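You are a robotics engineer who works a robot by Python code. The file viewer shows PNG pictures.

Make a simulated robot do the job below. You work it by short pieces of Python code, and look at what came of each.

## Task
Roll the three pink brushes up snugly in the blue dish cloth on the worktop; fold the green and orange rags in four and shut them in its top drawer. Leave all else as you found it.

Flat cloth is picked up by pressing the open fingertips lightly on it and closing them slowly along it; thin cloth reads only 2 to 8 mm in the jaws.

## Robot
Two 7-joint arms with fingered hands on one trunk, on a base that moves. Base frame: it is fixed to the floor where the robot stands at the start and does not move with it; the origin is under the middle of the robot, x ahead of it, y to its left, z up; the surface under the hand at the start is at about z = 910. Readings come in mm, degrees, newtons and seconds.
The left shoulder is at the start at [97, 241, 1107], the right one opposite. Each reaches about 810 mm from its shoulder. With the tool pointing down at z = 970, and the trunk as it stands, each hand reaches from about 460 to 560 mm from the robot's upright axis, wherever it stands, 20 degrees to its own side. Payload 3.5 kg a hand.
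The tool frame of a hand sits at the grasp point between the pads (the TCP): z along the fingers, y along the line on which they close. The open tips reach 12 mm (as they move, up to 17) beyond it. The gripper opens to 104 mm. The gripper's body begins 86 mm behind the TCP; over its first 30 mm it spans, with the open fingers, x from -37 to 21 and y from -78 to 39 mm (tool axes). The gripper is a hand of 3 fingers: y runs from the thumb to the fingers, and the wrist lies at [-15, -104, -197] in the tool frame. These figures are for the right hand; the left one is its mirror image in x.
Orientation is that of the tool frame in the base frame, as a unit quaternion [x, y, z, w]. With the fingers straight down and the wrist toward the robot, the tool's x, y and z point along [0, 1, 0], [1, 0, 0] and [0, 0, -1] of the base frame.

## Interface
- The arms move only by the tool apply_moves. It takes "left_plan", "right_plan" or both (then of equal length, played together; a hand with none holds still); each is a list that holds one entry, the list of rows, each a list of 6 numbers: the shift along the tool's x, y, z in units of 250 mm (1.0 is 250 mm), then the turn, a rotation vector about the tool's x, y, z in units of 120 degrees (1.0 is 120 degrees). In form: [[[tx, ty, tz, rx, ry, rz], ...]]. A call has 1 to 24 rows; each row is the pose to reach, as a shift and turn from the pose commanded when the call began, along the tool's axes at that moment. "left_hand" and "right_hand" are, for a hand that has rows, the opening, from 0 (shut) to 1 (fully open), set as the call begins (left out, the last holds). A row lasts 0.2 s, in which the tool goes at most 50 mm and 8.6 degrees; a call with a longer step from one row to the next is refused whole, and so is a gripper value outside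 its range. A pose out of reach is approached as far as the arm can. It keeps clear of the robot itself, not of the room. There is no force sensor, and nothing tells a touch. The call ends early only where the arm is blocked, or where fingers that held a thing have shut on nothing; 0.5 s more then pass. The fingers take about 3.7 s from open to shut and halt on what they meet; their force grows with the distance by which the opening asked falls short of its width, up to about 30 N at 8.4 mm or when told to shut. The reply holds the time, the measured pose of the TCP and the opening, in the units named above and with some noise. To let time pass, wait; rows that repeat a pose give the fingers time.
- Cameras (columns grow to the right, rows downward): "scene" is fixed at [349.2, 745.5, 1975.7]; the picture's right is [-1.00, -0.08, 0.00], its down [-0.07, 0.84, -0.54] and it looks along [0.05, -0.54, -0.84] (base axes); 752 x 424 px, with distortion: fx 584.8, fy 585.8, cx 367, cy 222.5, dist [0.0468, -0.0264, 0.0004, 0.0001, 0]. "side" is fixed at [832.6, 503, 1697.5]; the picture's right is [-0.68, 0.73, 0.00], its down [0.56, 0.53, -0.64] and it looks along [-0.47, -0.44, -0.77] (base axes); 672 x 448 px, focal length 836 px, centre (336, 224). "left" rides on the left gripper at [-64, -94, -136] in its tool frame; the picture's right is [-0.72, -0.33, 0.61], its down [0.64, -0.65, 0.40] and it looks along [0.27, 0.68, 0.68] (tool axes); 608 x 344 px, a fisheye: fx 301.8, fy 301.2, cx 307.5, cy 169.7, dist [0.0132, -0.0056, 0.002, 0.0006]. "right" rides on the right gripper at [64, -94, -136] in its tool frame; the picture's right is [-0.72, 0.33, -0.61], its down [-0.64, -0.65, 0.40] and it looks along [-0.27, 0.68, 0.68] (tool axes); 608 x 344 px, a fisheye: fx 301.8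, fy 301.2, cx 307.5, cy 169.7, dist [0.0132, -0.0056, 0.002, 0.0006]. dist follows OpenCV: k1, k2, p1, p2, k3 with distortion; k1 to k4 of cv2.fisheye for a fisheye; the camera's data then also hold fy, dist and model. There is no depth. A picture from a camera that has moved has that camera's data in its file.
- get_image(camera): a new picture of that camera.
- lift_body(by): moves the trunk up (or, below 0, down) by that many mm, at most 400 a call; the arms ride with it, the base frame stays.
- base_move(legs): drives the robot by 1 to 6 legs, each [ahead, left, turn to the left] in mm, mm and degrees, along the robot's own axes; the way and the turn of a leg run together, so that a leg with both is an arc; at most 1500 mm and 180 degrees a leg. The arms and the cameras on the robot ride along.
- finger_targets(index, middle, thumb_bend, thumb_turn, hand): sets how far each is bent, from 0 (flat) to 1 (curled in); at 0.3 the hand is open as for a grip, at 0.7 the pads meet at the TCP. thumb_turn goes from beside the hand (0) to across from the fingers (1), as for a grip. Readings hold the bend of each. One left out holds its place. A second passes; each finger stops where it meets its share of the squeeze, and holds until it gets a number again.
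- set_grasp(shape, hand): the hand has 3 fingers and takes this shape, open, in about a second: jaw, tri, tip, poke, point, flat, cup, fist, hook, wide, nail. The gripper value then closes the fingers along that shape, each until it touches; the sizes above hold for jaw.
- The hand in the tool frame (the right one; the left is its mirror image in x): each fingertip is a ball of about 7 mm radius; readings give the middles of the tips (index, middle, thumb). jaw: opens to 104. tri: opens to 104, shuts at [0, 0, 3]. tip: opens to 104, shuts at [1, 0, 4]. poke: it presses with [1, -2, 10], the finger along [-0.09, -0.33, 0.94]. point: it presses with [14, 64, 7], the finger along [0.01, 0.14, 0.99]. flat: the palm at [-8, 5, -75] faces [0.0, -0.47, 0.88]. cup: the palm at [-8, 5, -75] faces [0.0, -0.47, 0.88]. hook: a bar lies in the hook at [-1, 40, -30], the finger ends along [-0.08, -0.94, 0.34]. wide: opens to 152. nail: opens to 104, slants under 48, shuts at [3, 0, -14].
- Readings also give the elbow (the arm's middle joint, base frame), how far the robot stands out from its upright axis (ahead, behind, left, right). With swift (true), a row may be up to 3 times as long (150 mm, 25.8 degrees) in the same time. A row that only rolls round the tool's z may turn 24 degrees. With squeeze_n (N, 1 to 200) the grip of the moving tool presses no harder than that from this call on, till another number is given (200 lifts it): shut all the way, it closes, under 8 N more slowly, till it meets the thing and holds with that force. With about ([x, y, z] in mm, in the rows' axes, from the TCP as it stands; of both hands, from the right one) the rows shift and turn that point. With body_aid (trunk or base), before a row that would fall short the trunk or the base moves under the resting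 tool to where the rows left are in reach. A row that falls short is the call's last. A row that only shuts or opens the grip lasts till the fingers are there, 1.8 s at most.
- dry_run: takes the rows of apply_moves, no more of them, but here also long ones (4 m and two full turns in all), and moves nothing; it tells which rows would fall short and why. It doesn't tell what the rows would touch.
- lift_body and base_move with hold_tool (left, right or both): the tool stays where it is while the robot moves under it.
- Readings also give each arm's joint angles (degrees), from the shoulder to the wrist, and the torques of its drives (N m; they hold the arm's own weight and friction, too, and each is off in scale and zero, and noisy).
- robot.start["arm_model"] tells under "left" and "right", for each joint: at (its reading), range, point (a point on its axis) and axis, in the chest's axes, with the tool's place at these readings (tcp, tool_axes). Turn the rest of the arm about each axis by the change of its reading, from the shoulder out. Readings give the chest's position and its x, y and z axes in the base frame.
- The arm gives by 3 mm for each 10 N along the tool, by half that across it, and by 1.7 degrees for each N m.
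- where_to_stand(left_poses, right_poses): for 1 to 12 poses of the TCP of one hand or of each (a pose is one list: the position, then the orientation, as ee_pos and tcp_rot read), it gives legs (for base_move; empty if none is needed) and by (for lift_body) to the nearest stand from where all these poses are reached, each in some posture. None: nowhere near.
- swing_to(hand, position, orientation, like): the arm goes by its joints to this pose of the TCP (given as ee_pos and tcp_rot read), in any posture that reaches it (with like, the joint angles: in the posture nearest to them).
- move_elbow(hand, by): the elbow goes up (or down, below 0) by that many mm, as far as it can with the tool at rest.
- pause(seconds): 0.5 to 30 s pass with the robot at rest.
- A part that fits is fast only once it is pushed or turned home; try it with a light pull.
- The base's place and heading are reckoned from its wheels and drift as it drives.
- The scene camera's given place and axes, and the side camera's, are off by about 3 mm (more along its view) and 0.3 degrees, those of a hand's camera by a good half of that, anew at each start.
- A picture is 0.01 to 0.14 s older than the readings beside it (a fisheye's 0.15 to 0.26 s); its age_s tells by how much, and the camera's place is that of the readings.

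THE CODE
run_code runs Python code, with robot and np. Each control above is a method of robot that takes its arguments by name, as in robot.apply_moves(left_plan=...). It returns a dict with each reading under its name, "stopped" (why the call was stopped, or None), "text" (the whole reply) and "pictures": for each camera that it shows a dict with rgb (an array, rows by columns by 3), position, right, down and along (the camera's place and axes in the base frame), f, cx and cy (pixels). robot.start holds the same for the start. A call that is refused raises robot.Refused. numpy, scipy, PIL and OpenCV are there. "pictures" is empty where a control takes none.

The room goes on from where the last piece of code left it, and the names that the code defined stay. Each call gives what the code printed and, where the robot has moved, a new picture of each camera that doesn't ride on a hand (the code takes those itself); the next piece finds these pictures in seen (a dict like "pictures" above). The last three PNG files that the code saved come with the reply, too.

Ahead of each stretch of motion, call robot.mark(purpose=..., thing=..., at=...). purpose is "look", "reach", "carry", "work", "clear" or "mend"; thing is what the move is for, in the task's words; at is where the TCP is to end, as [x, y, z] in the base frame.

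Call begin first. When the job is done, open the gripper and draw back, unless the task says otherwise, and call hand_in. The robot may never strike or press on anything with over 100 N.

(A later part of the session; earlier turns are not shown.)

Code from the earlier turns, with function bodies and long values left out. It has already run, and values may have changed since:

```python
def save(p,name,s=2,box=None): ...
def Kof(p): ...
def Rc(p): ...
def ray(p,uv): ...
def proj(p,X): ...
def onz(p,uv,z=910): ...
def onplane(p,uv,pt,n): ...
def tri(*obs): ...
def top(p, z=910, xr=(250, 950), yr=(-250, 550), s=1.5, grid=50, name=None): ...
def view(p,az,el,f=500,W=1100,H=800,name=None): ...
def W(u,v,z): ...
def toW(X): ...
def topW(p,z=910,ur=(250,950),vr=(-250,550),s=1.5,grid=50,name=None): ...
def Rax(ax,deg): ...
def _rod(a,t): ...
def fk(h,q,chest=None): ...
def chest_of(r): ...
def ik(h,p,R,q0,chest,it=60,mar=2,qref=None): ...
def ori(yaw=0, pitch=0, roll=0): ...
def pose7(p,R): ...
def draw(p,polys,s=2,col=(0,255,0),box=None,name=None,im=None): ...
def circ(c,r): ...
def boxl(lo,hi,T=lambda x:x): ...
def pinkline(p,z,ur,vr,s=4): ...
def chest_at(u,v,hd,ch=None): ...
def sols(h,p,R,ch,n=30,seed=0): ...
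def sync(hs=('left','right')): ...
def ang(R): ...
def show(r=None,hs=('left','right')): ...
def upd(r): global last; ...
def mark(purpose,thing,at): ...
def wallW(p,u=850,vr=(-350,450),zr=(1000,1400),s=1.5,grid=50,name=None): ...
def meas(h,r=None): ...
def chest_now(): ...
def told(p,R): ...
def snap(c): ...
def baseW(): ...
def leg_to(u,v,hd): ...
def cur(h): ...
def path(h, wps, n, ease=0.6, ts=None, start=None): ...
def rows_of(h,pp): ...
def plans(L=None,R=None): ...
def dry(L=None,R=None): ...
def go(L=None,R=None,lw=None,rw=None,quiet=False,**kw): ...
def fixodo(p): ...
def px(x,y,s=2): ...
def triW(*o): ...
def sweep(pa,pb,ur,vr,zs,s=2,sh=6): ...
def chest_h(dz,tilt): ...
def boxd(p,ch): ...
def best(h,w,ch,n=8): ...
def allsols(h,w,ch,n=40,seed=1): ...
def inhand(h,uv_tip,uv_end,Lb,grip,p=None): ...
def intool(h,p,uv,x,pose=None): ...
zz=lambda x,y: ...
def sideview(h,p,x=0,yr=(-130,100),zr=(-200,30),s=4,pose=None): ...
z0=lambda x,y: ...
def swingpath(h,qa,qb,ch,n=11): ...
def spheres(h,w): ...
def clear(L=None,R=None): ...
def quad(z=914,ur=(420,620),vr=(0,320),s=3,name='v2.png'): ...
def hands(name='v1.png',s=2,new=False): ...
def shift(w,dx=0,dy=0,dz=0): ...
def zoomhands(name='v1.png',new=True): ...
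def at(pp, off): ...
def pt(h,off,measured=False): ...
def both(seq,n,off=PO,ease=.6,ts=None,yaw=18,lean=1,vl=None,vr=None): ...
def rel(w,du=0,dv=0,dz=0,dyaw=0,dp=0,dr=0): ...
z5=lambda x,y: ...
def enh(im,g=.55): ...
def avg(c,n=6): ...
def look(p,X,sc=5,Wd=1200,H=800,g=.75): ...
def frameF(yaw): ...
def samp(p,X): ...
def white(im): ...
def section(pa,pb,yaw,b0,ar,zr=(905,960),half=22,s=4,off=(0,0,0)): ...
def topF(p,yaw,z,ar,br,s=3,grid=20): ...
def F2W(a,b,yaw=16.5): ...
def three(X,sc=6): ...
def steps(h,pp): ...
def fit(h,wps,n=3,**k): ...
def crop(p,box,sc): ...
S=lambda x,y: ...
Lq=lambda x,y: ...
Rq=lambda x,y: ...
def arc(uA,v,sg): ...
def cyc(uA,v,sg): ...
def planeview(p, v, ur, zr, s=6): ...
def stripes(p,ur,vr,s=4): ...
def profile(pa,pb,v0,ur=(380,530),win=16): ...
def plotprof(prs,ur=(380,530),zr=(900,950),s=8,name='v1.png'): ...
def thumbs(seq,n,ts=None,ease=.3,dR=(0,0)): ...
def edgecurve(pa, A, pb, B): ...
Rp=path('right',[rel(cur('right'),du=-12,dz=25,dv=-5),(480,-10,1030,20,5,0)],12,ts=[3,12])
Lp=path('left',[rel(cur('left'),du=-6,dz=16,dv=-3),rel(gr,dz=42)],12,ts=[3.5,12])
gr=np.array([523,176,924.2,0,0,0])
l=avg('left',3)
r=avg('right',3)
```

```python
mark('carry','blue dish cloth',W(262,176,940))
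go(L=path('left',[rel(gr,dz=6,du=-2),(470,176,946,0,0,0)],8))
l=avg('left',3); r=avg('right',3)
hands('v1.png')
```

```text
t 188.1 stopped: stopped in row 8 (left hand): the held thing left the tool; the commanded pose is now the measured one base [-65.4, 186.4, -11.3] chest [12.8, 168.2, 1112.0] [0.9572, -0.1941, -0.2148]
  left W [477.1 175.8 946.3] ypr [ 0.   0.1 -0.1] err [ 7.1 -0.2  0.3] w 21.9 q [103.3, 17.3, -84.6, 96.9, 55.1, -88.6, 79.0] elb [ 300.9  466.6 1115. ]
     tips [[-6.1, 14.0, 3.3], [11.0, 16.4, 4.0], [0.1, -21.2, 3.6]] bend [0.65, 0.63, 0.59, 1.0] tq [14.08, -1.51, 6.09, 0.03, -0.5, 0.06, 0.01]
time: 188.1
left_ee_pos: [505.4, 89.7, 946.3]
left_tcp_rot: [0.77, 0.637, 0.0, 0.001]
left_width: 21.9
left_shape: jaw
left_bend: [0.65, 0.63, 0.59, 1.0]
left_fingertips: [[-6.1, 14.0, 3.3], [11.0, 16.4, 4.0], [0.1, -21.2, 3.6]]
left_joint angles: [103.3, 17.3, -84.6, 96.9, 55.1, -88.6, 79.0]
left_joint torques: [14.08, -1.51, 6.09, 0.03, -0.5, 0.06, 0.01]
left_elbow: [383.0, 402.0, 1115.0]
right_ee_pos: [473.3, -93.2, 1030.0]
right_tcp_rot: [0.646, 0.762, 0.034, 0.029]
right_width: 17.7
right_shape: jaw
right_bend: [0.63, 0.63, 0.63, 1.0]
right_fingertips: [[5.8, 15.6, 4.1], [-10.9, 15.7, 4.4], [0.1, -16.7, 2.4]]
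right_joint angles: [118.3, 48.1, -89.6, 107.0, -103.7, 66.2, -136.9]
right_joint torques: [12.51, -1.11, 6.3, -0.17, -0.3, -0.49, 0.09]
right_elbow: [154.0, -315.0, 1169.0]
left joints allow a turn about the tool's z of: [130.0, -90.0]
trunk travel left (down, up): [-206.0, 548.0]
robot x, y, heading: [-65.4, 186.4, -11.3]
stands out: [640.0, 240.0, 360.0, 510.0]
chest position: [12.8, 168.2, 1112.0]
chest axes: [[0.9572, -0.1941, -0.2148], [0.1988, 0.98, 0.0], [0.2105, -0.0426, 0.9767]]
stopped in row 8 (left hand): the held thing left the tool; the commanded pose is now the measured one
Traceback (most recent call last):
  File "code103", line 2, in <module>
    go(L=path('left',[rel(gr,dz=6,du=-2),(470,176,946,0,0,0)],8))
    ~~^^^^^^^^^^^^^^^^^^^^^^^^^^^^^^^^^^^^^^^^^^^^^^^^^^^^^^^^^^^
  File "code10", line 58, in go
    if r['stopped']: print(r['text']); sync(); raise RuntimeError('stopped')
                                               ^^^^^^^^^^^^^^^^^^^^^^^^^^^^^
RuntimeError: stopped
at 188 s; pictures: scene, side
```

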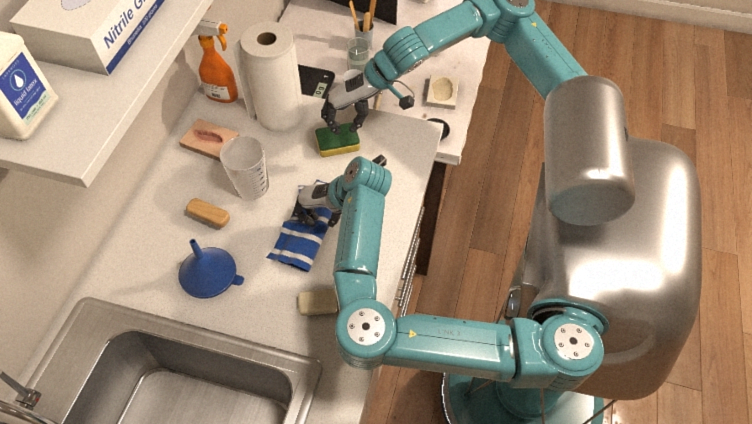

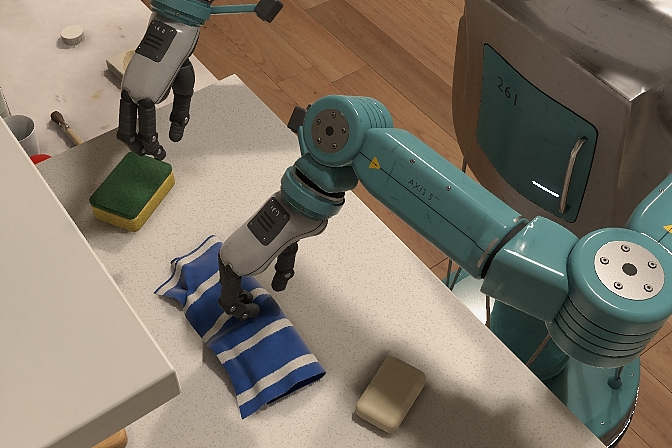

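```python
l=avg('left',3); r=avg('right',3)
hands('v1.png')
quad(922,(420,620),(30,320))
plotprof([profile(l,r,v0,ur=(455,600)) for v0 in (163,114)],ur=(440,590),name='v3.png')
```

```text
at 190 s; pictures: v1.png, v2.png, v3.png
```

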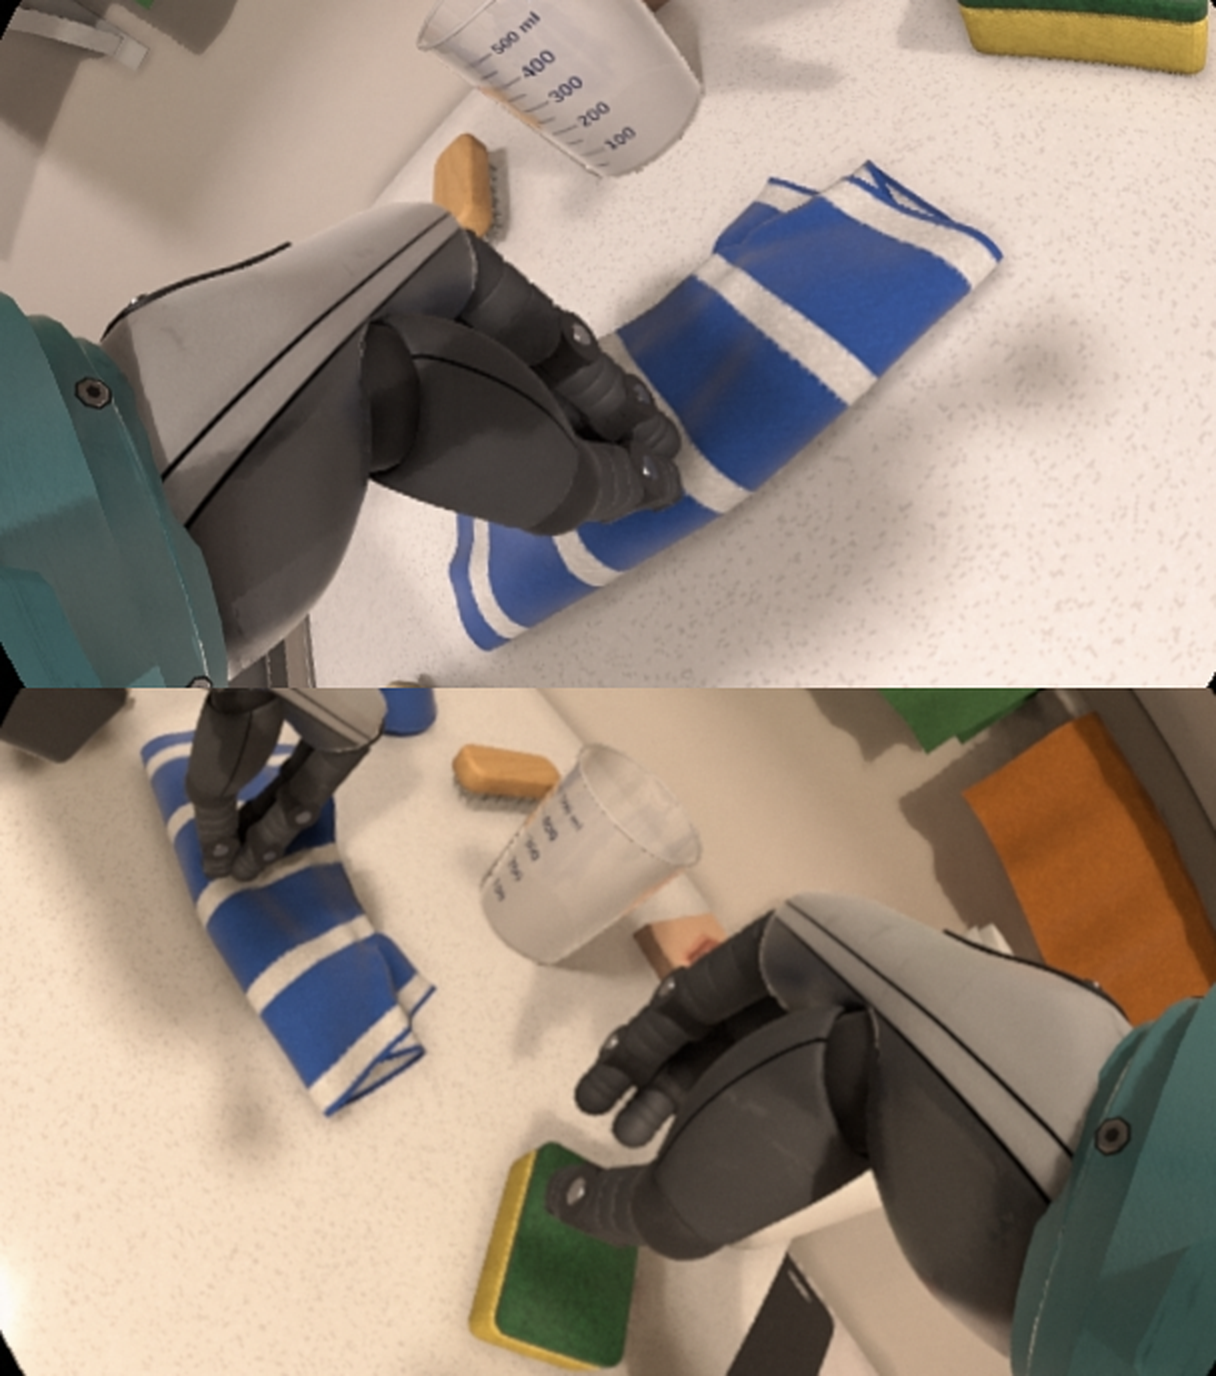

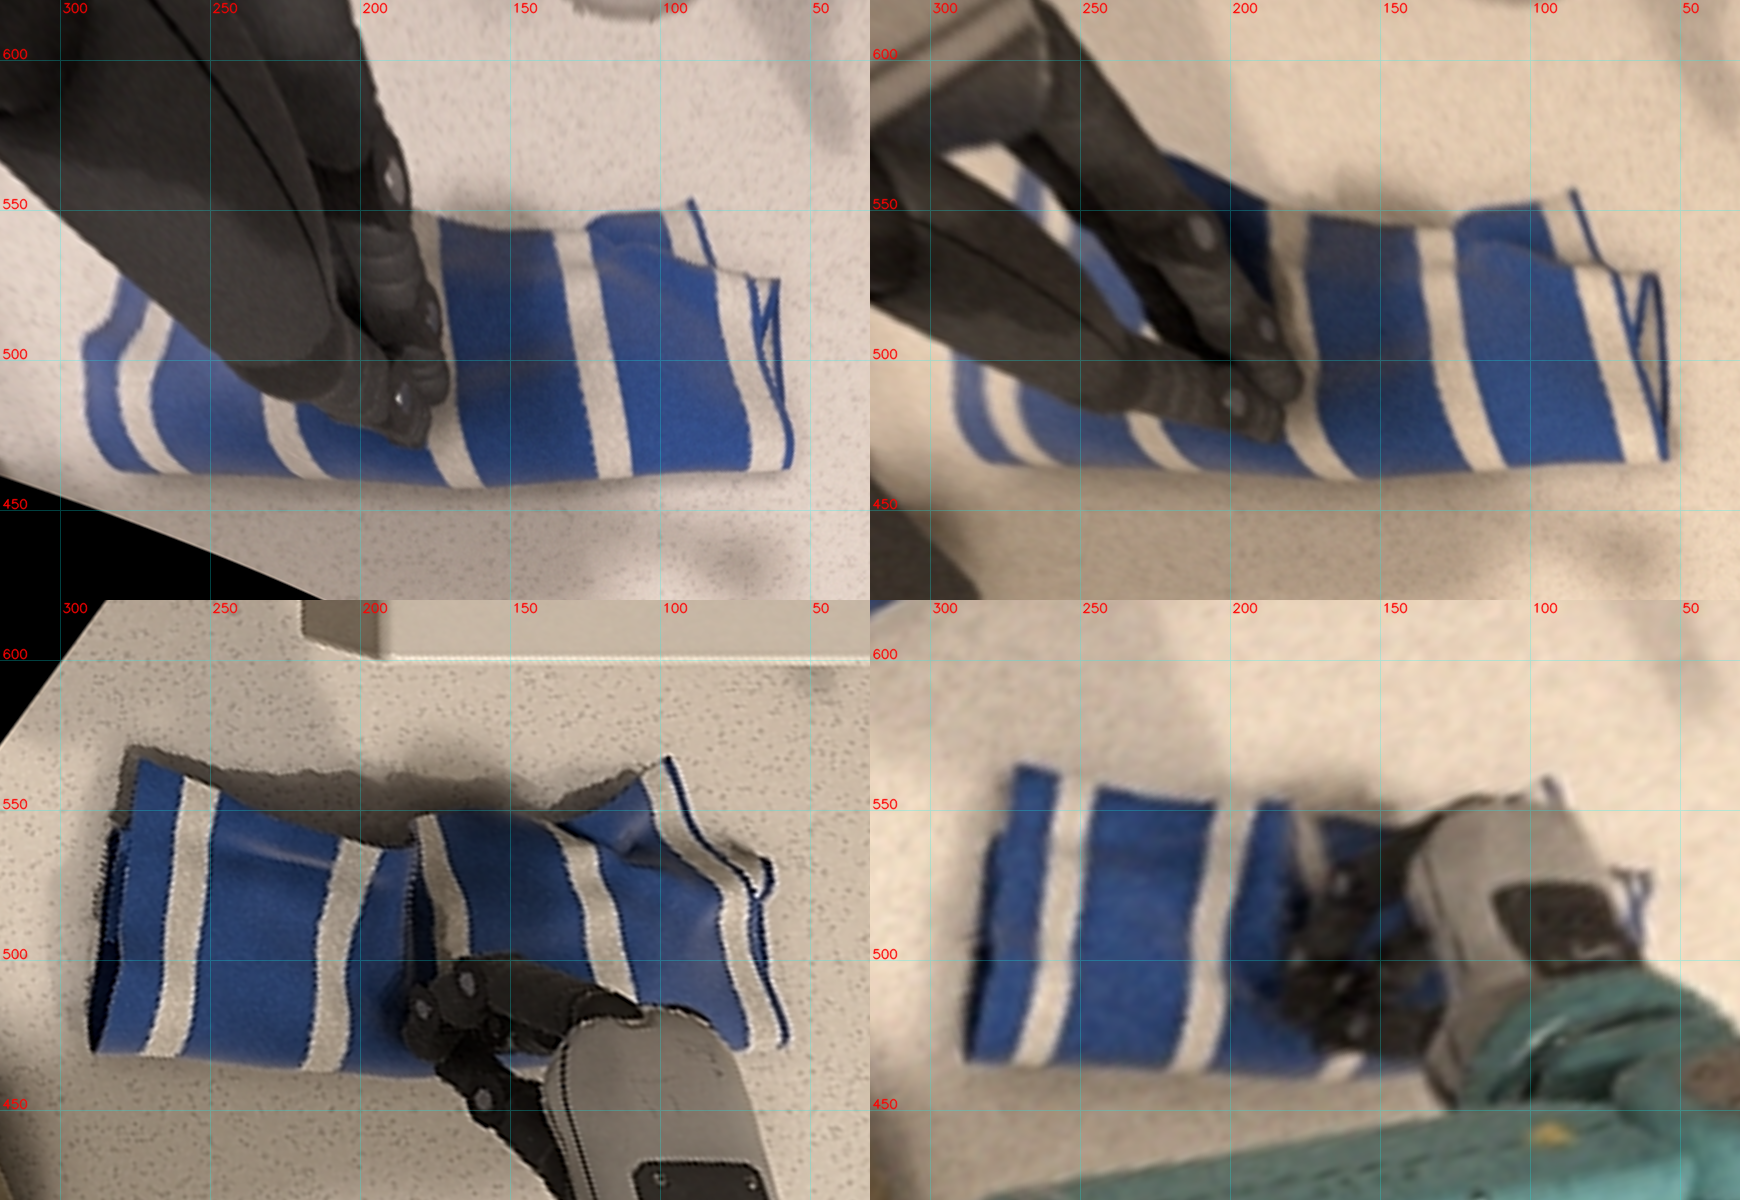

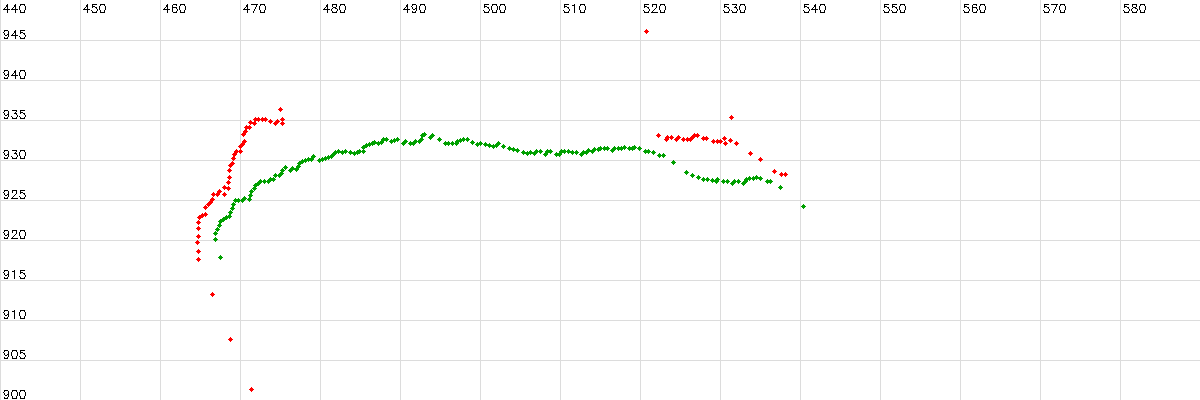

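```python
s=avg('side',6)
crop(s,(145,225,335,425),7).save('v1.png')
crop(r,(60,15,230,220),6).save('v2.png')
crop(l,(340,70,510,200),8).save('v3.png')
```

```text
at 190 s; pictures: v1.png, v2.png, v3.png
```

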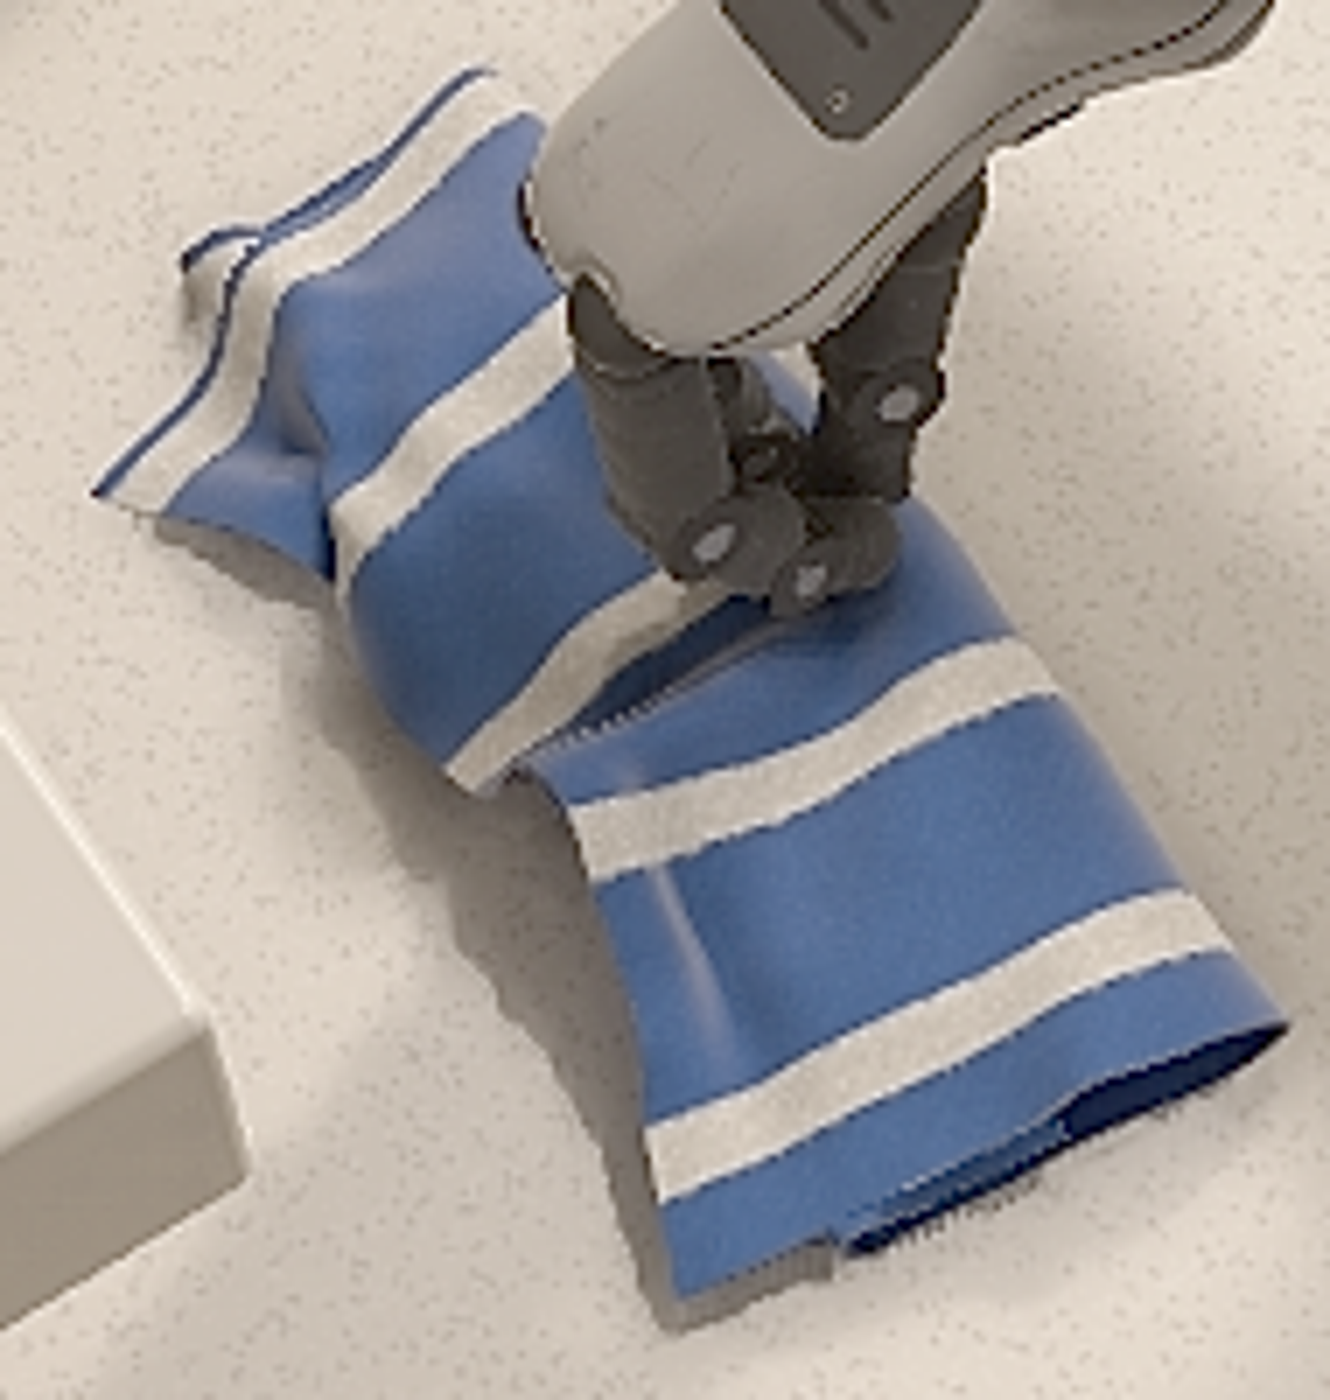

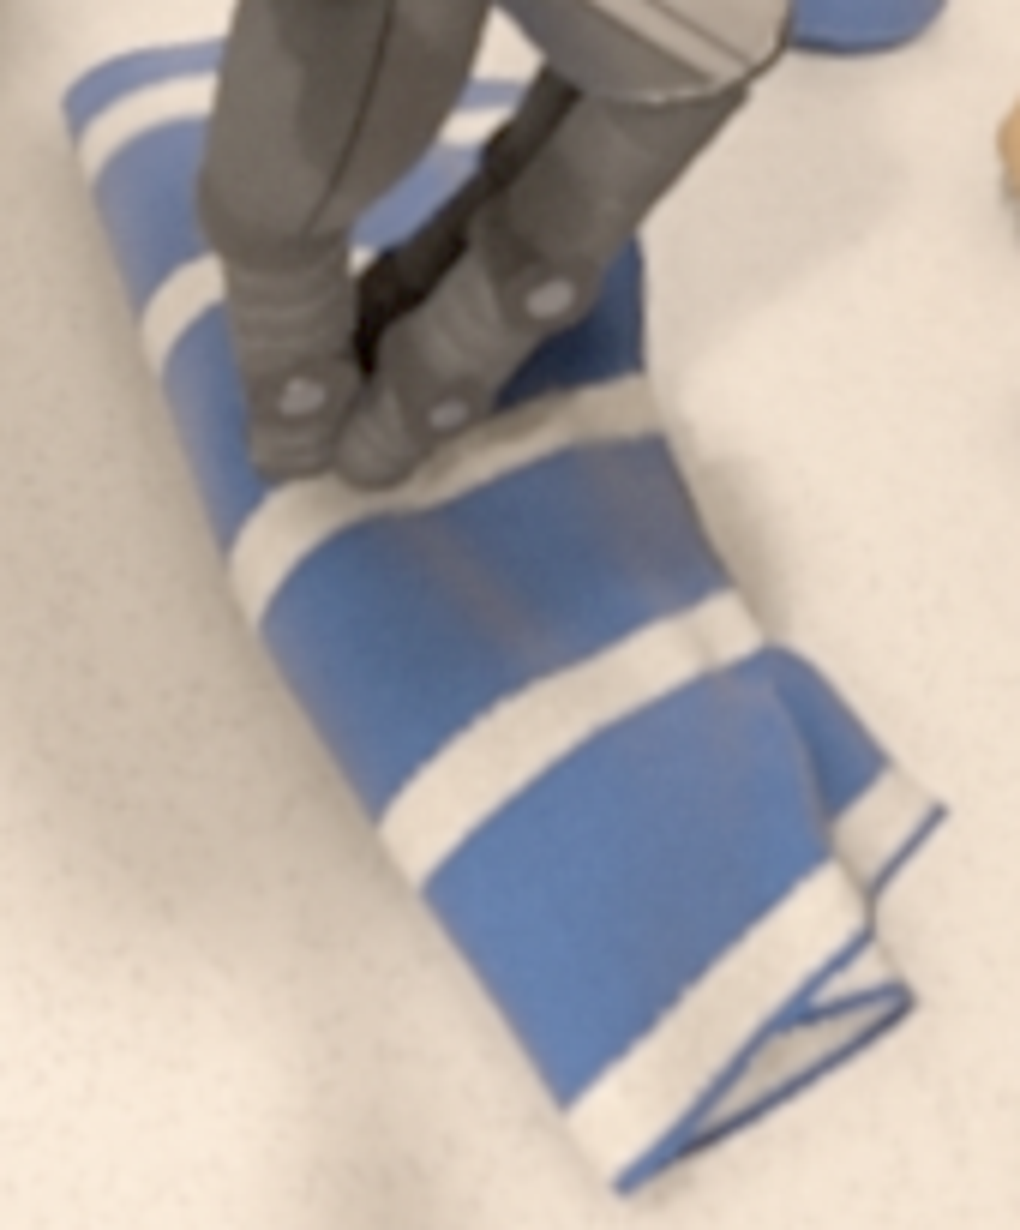

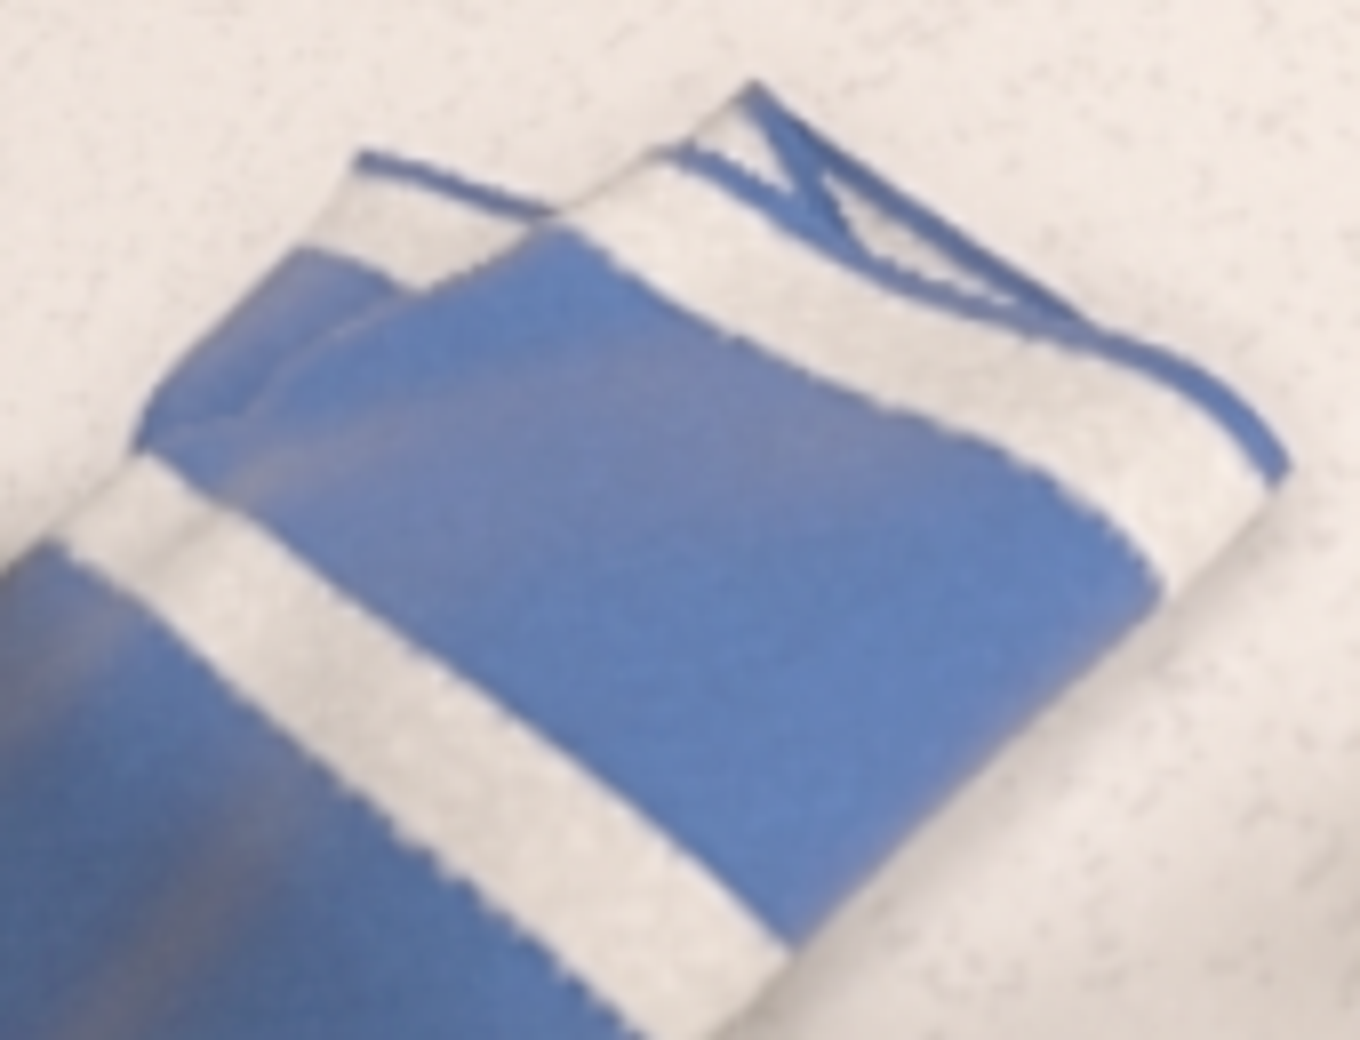

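```python
mark('mend','blue dish cloth',W(535,178,965))
Lp=path('left',[rel(cur('left'),dz=14,du=3,dv=3),(528,245,968,-18,-8,-1)],12,ts=[4,12])
Rp=path('right',[(490,20,1015,20,3,0),(522,112,968,18,-4,1)],12,ts=[4,12])
print(steps('left',Lp),steps('right',Rp)); clear(Lp,Rp)
go(L=Lp,R=Rp,lw=34,rw=34)
l=avg('left',3); r=avg('right',3)
hands('v1.png')
quad(925,(420,620),(30,320))
plotprof([profile(l,r,v0,ur=(455,600)) for v0 in (213,163,116)],ur=(440,590),name='v3.png')
```

```text
(np.float64(14.660466916691718), np.float64(3.6799467963464396)) (np.float64(17.100537484435726), np.float64(1.1673629718960166))
clear {'hands': (20, 7, (0, 0))}
t 192.5 stopped: None base [-65.4, 186.4, -11.3] chest [12.9, 168.0, 1112.0] [0.9571, -0.1941, -0.2149]
  left W [528.  244.8 968.2] ypr [-18.2  -7.9  -0.9] err [ 0.  -0.2  0.2] w 30.9 q [103.2, 24.7, -77.8, 80.8, 71.3, -79.0, 38.7] elb [ 290.6  504.4 1118. ]
     tips [[-6.5, 24.0, 3.7], [10.7, 23.7, 4.0], [-0.3, -24.4, 3.4]] bend [0.56, 0.57, 0.58, 1.0] tq [14.56, -0.97, 6.09, 0.85, -0.26, 0.25, 0.04]
  right W [521.8 111.6 967.6] ypr [18.1 -4.2  0.9] err [-0.2 -0.4 -0.4] w 32.1 q [112.1, 20.7, -92.2, 82.5, -104.1, 68.2, -132.7] elb [ 285.3 -156.3 1156. ]
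     tips [[6.4, 24.6, 4.7], [-10.7, 24.5, 4.0], [-1.3, -25.1, 3.3]] bend [0.56, 0.57, 0.58, 1.0] tq [14.9, 0.75, 6.06, 0.49, -0.33, -0.5, 0.13]
at 193 s; pictures: scene, side, v1.png, v2.png, v3.png
```

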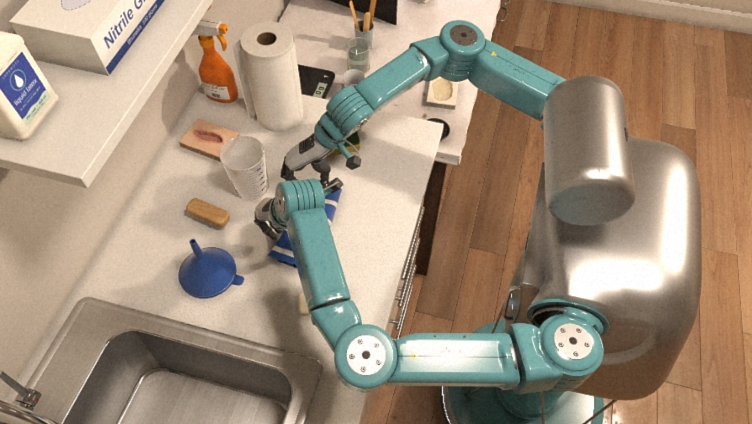

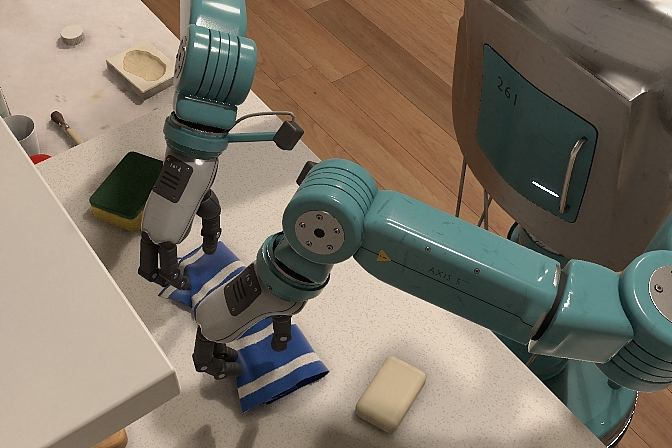

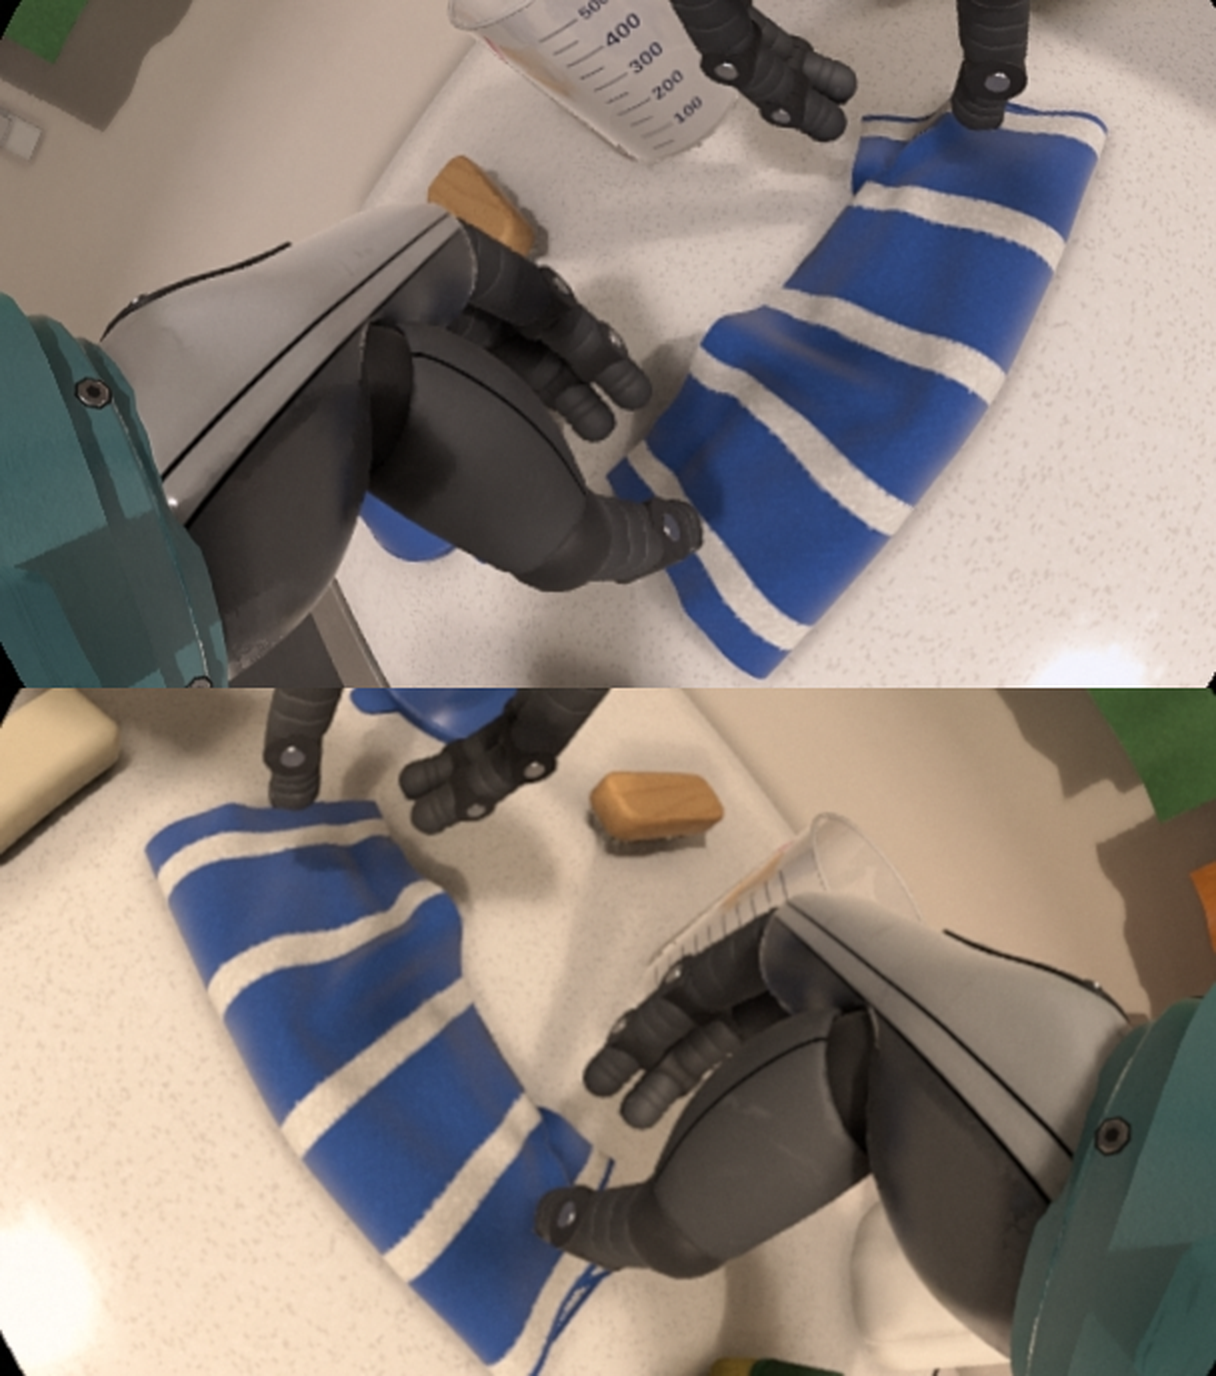

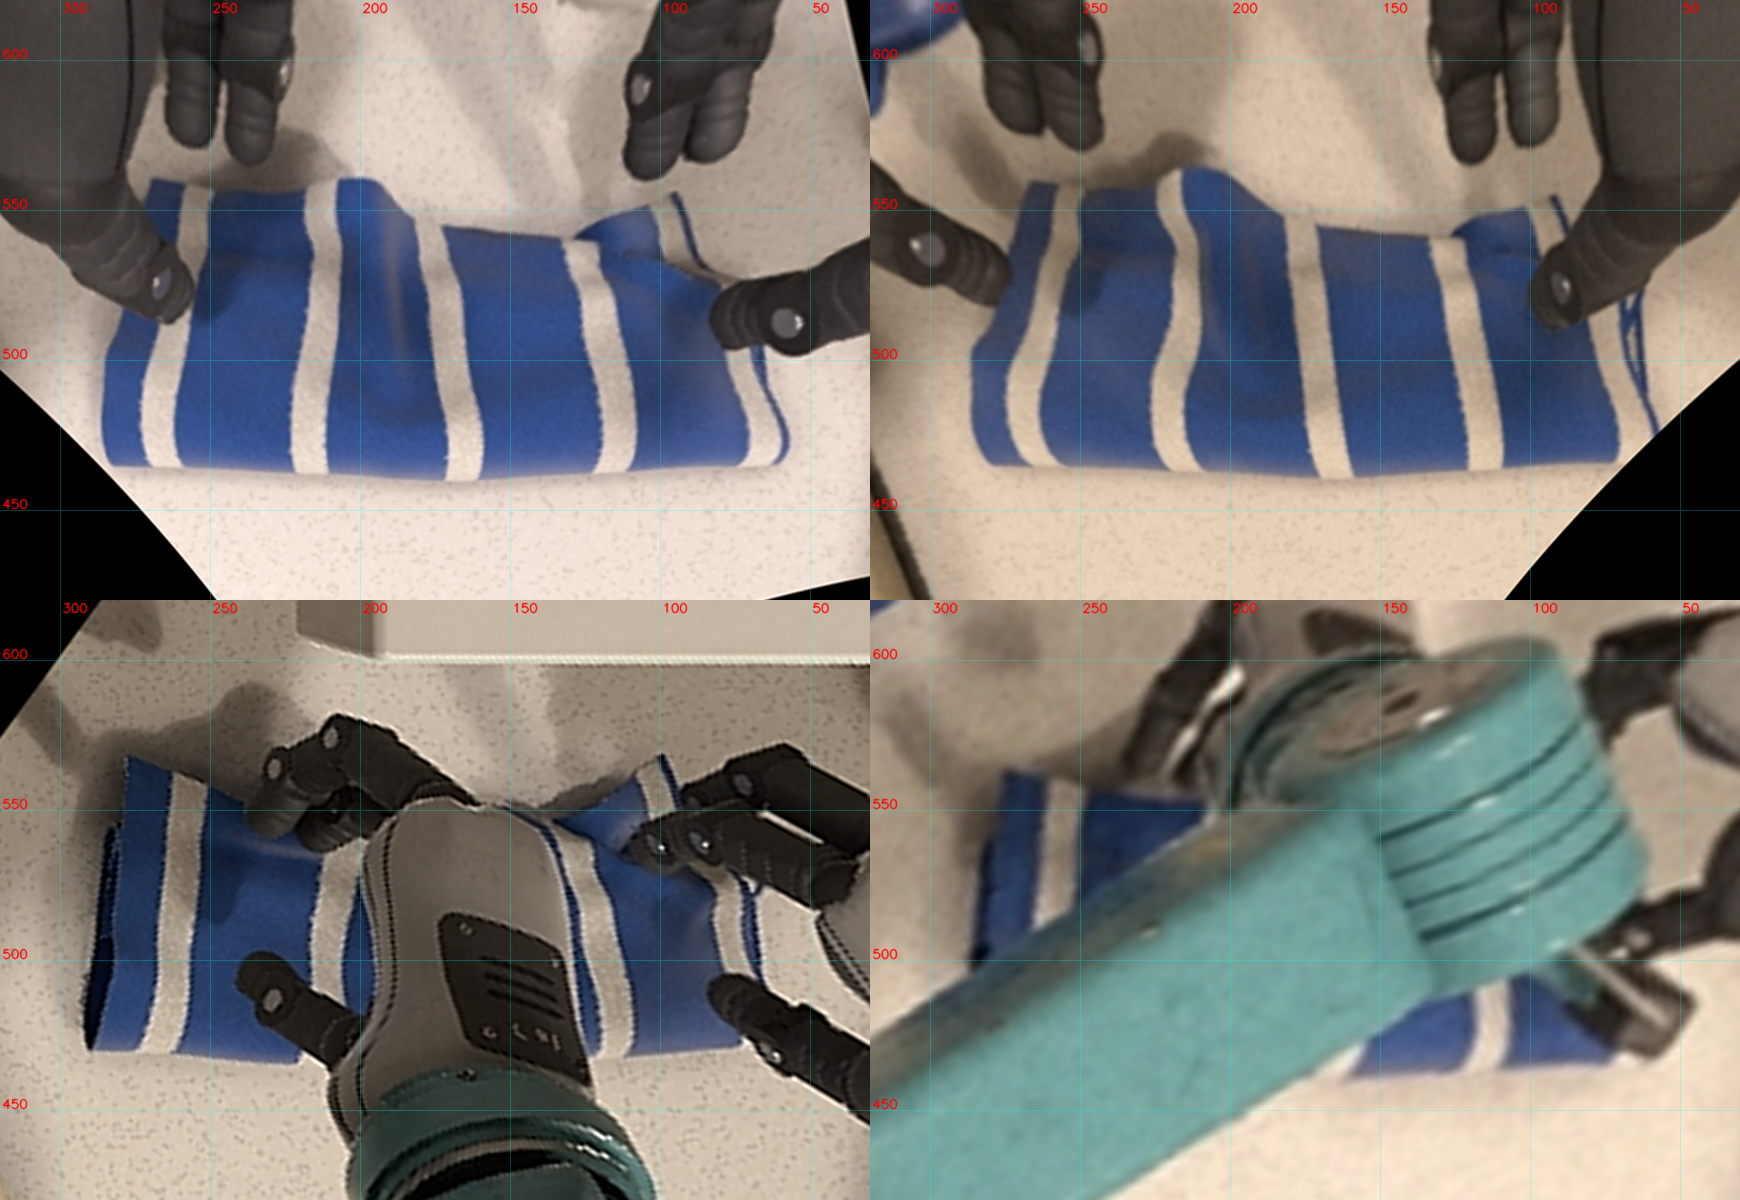

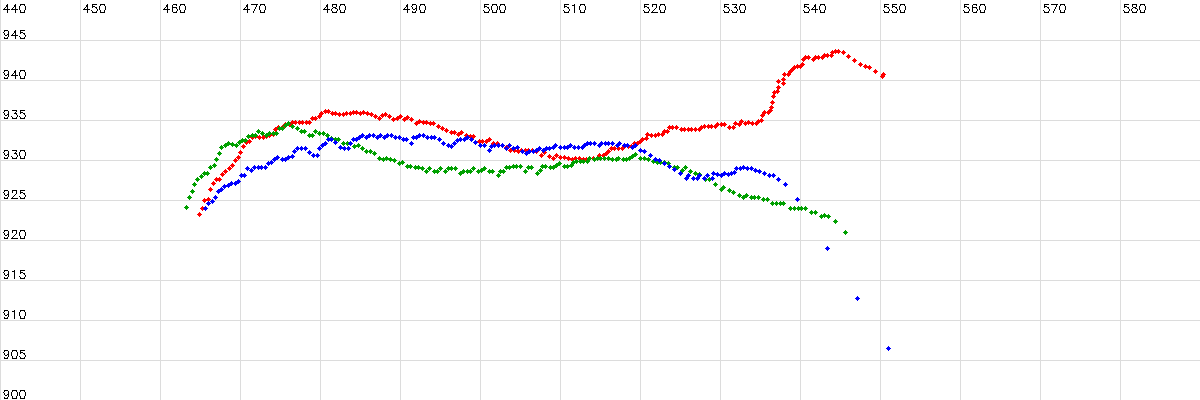

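```python
F34=(2.5,24.3,4)
wl=[(567,220,950,-18,-16,-1),(568,219,926,-18,-19,-1),(553,219,925,-18,-19,-1),(546,219,930,-18,-14,-1),(540,219,939,-18,-3,-1)]
Lp=at(path('left',wl,16,.3,[3.5,8,11,13.5,16],start=pt('left',F34)),F34)
Rp=path('right',[(505,92,975,24,-2,1),(500,90,978,24,0,1)],16,ts=[6,16])
print(steps('left',Lp)); clear(Lp,Rp); dry(Lp,Rp)
print(np.round([np.r_[shift(w,0,-24.3,3.2)[[0,2]],shift(w,*F34)[[0,2]]] for w in Lp],1).tolist())
```

```text
(np.float64(8.348049390552562), np.float64(3.98133395430642))
clear {'hands': (27, 0, (0, 0))}
DRY: every row is in reach
left fingertips at the last pose, as now bent (base frame): [[571.0, 113.0, 939.0], [579.0, 128.0, 939.0], [532.0, 141.0, 943.0]]
right fingertips at the last pose, as now bent (base frame): [[534.0, 12.0, 974.0], [538.0, -4.0, 974.0], [487.0, -5.0, 975.0]]
[[509.8, 968.3, 555.9, 958.9], [515.1, 967.9, 560.8, 956.6], [519.6, 966.6, 565.0, 953.6], [522.0, 964.2, 567.0, 950.0], [522.7, 959.4, 567.4, 944.3], [523.3, 952.5, 567.7, 936.7], [523.6, 945.9, 567.9, 929.5], [523.8, 942.6, 568.0, 926.0], [519.7, 942.0, 563.9, 925.4], [512.2, 941.7, 556.4, 925.1], [507.3, 941.7, 551.5, 925.2], [503.8, 942.1, 548.5, 927.3], [500.6, 942.6, 546.0, 930.0], [497.7, 942.7, 543.7, 932.8], [495.1, 942.6, 541.7, 935.9], [493.1, 942.4, 540.0, 939.0]]
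at 193 s; pictures: scene, side
```

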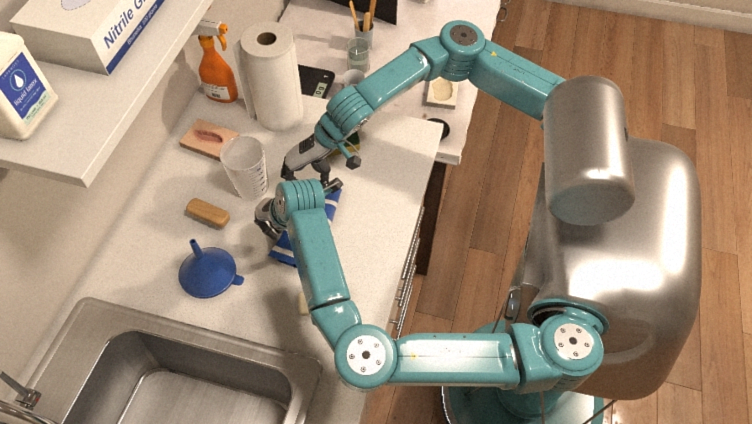

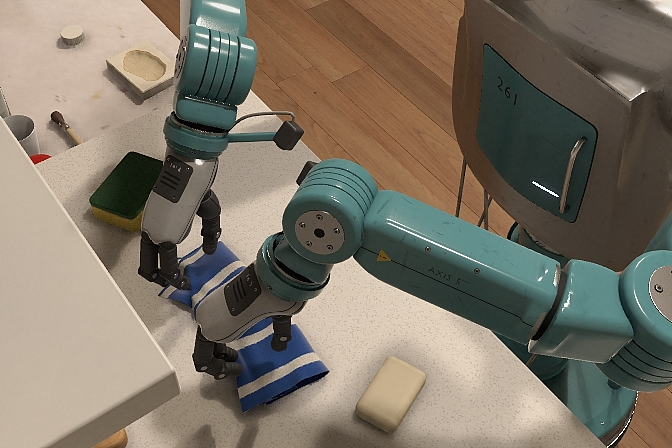

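```python
F24=(2.5,19.5,4)
wl=[(566,220,950,-18,-18,-1),(567,219,926,-18,-23,-1),(553,219,925,-18,-23,-1),(546,219,930,-18,-17,-1),(540,219,939,-18,-4,-1)]
Lp=at(path('left',wl,16,.3,[3.5,8,11,13.5,16],start=pt('left',F24)),F24)
print(steps('left',Lp)); clear(Lp,Rp)
mark('reach','blue dish cloth',W(522,224,943))
go(L=Lp,R=Rp,lw=24)
l=avg('left',3); r=avg('right',3)
hands('v1.png')
```

```text
(np.float64(9.486594947391218), np.float64(4.693191778980047))
clear {'hands': (28, 0, (0, 0))}
t 196.2 stopped: None base [-65.4, 186.4, -11.3] chest [13.0, 168.0, 1111.8] [0.9571, -0.1941, -0.2152]
  left W [521.4 222.1 944.3] ypr [-18.   -4.   -1.1] err [ 0.4 -0.5 -0.1] w 23.4 q [100.9, 24.8, -80.2, 86.7, 65.6, -74.7, 46.0] elb [ 290.4  505.4 1105. ]
     tips [[-5.7, 18.6, 4.8], [10.9, 18.7, 3.6], [0.2, -19.7, 3.3]] bend [0.61, 0.61, 0.61, 1.0] tq [14.87, -1.57, 6.37, 0.35, -0.29, 0.26, -0.02]
  right W [500.3  89.9 978. ] ypr [23.9 -0.2  1.3] err [ 0.3 -0.1  0. ] w 32.1 q [112.3, 29.6, -90.8, 94.1, -105.4, 65.1, -134.6] elb [ 269.3 -200.1 1154. ]
     tips [[6.4, 24.6, 4.7], [-10.7, 24.5, 4.0], [-1.3, -25.1, 3.3]] bend [0.56, 0.57, 0.58, 1.0] tq [14.49, -0.04, 6.31, 0.18, -0.26, -0.42, 0.1]
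at 196 s; pictures: scene, side, v1.png
```

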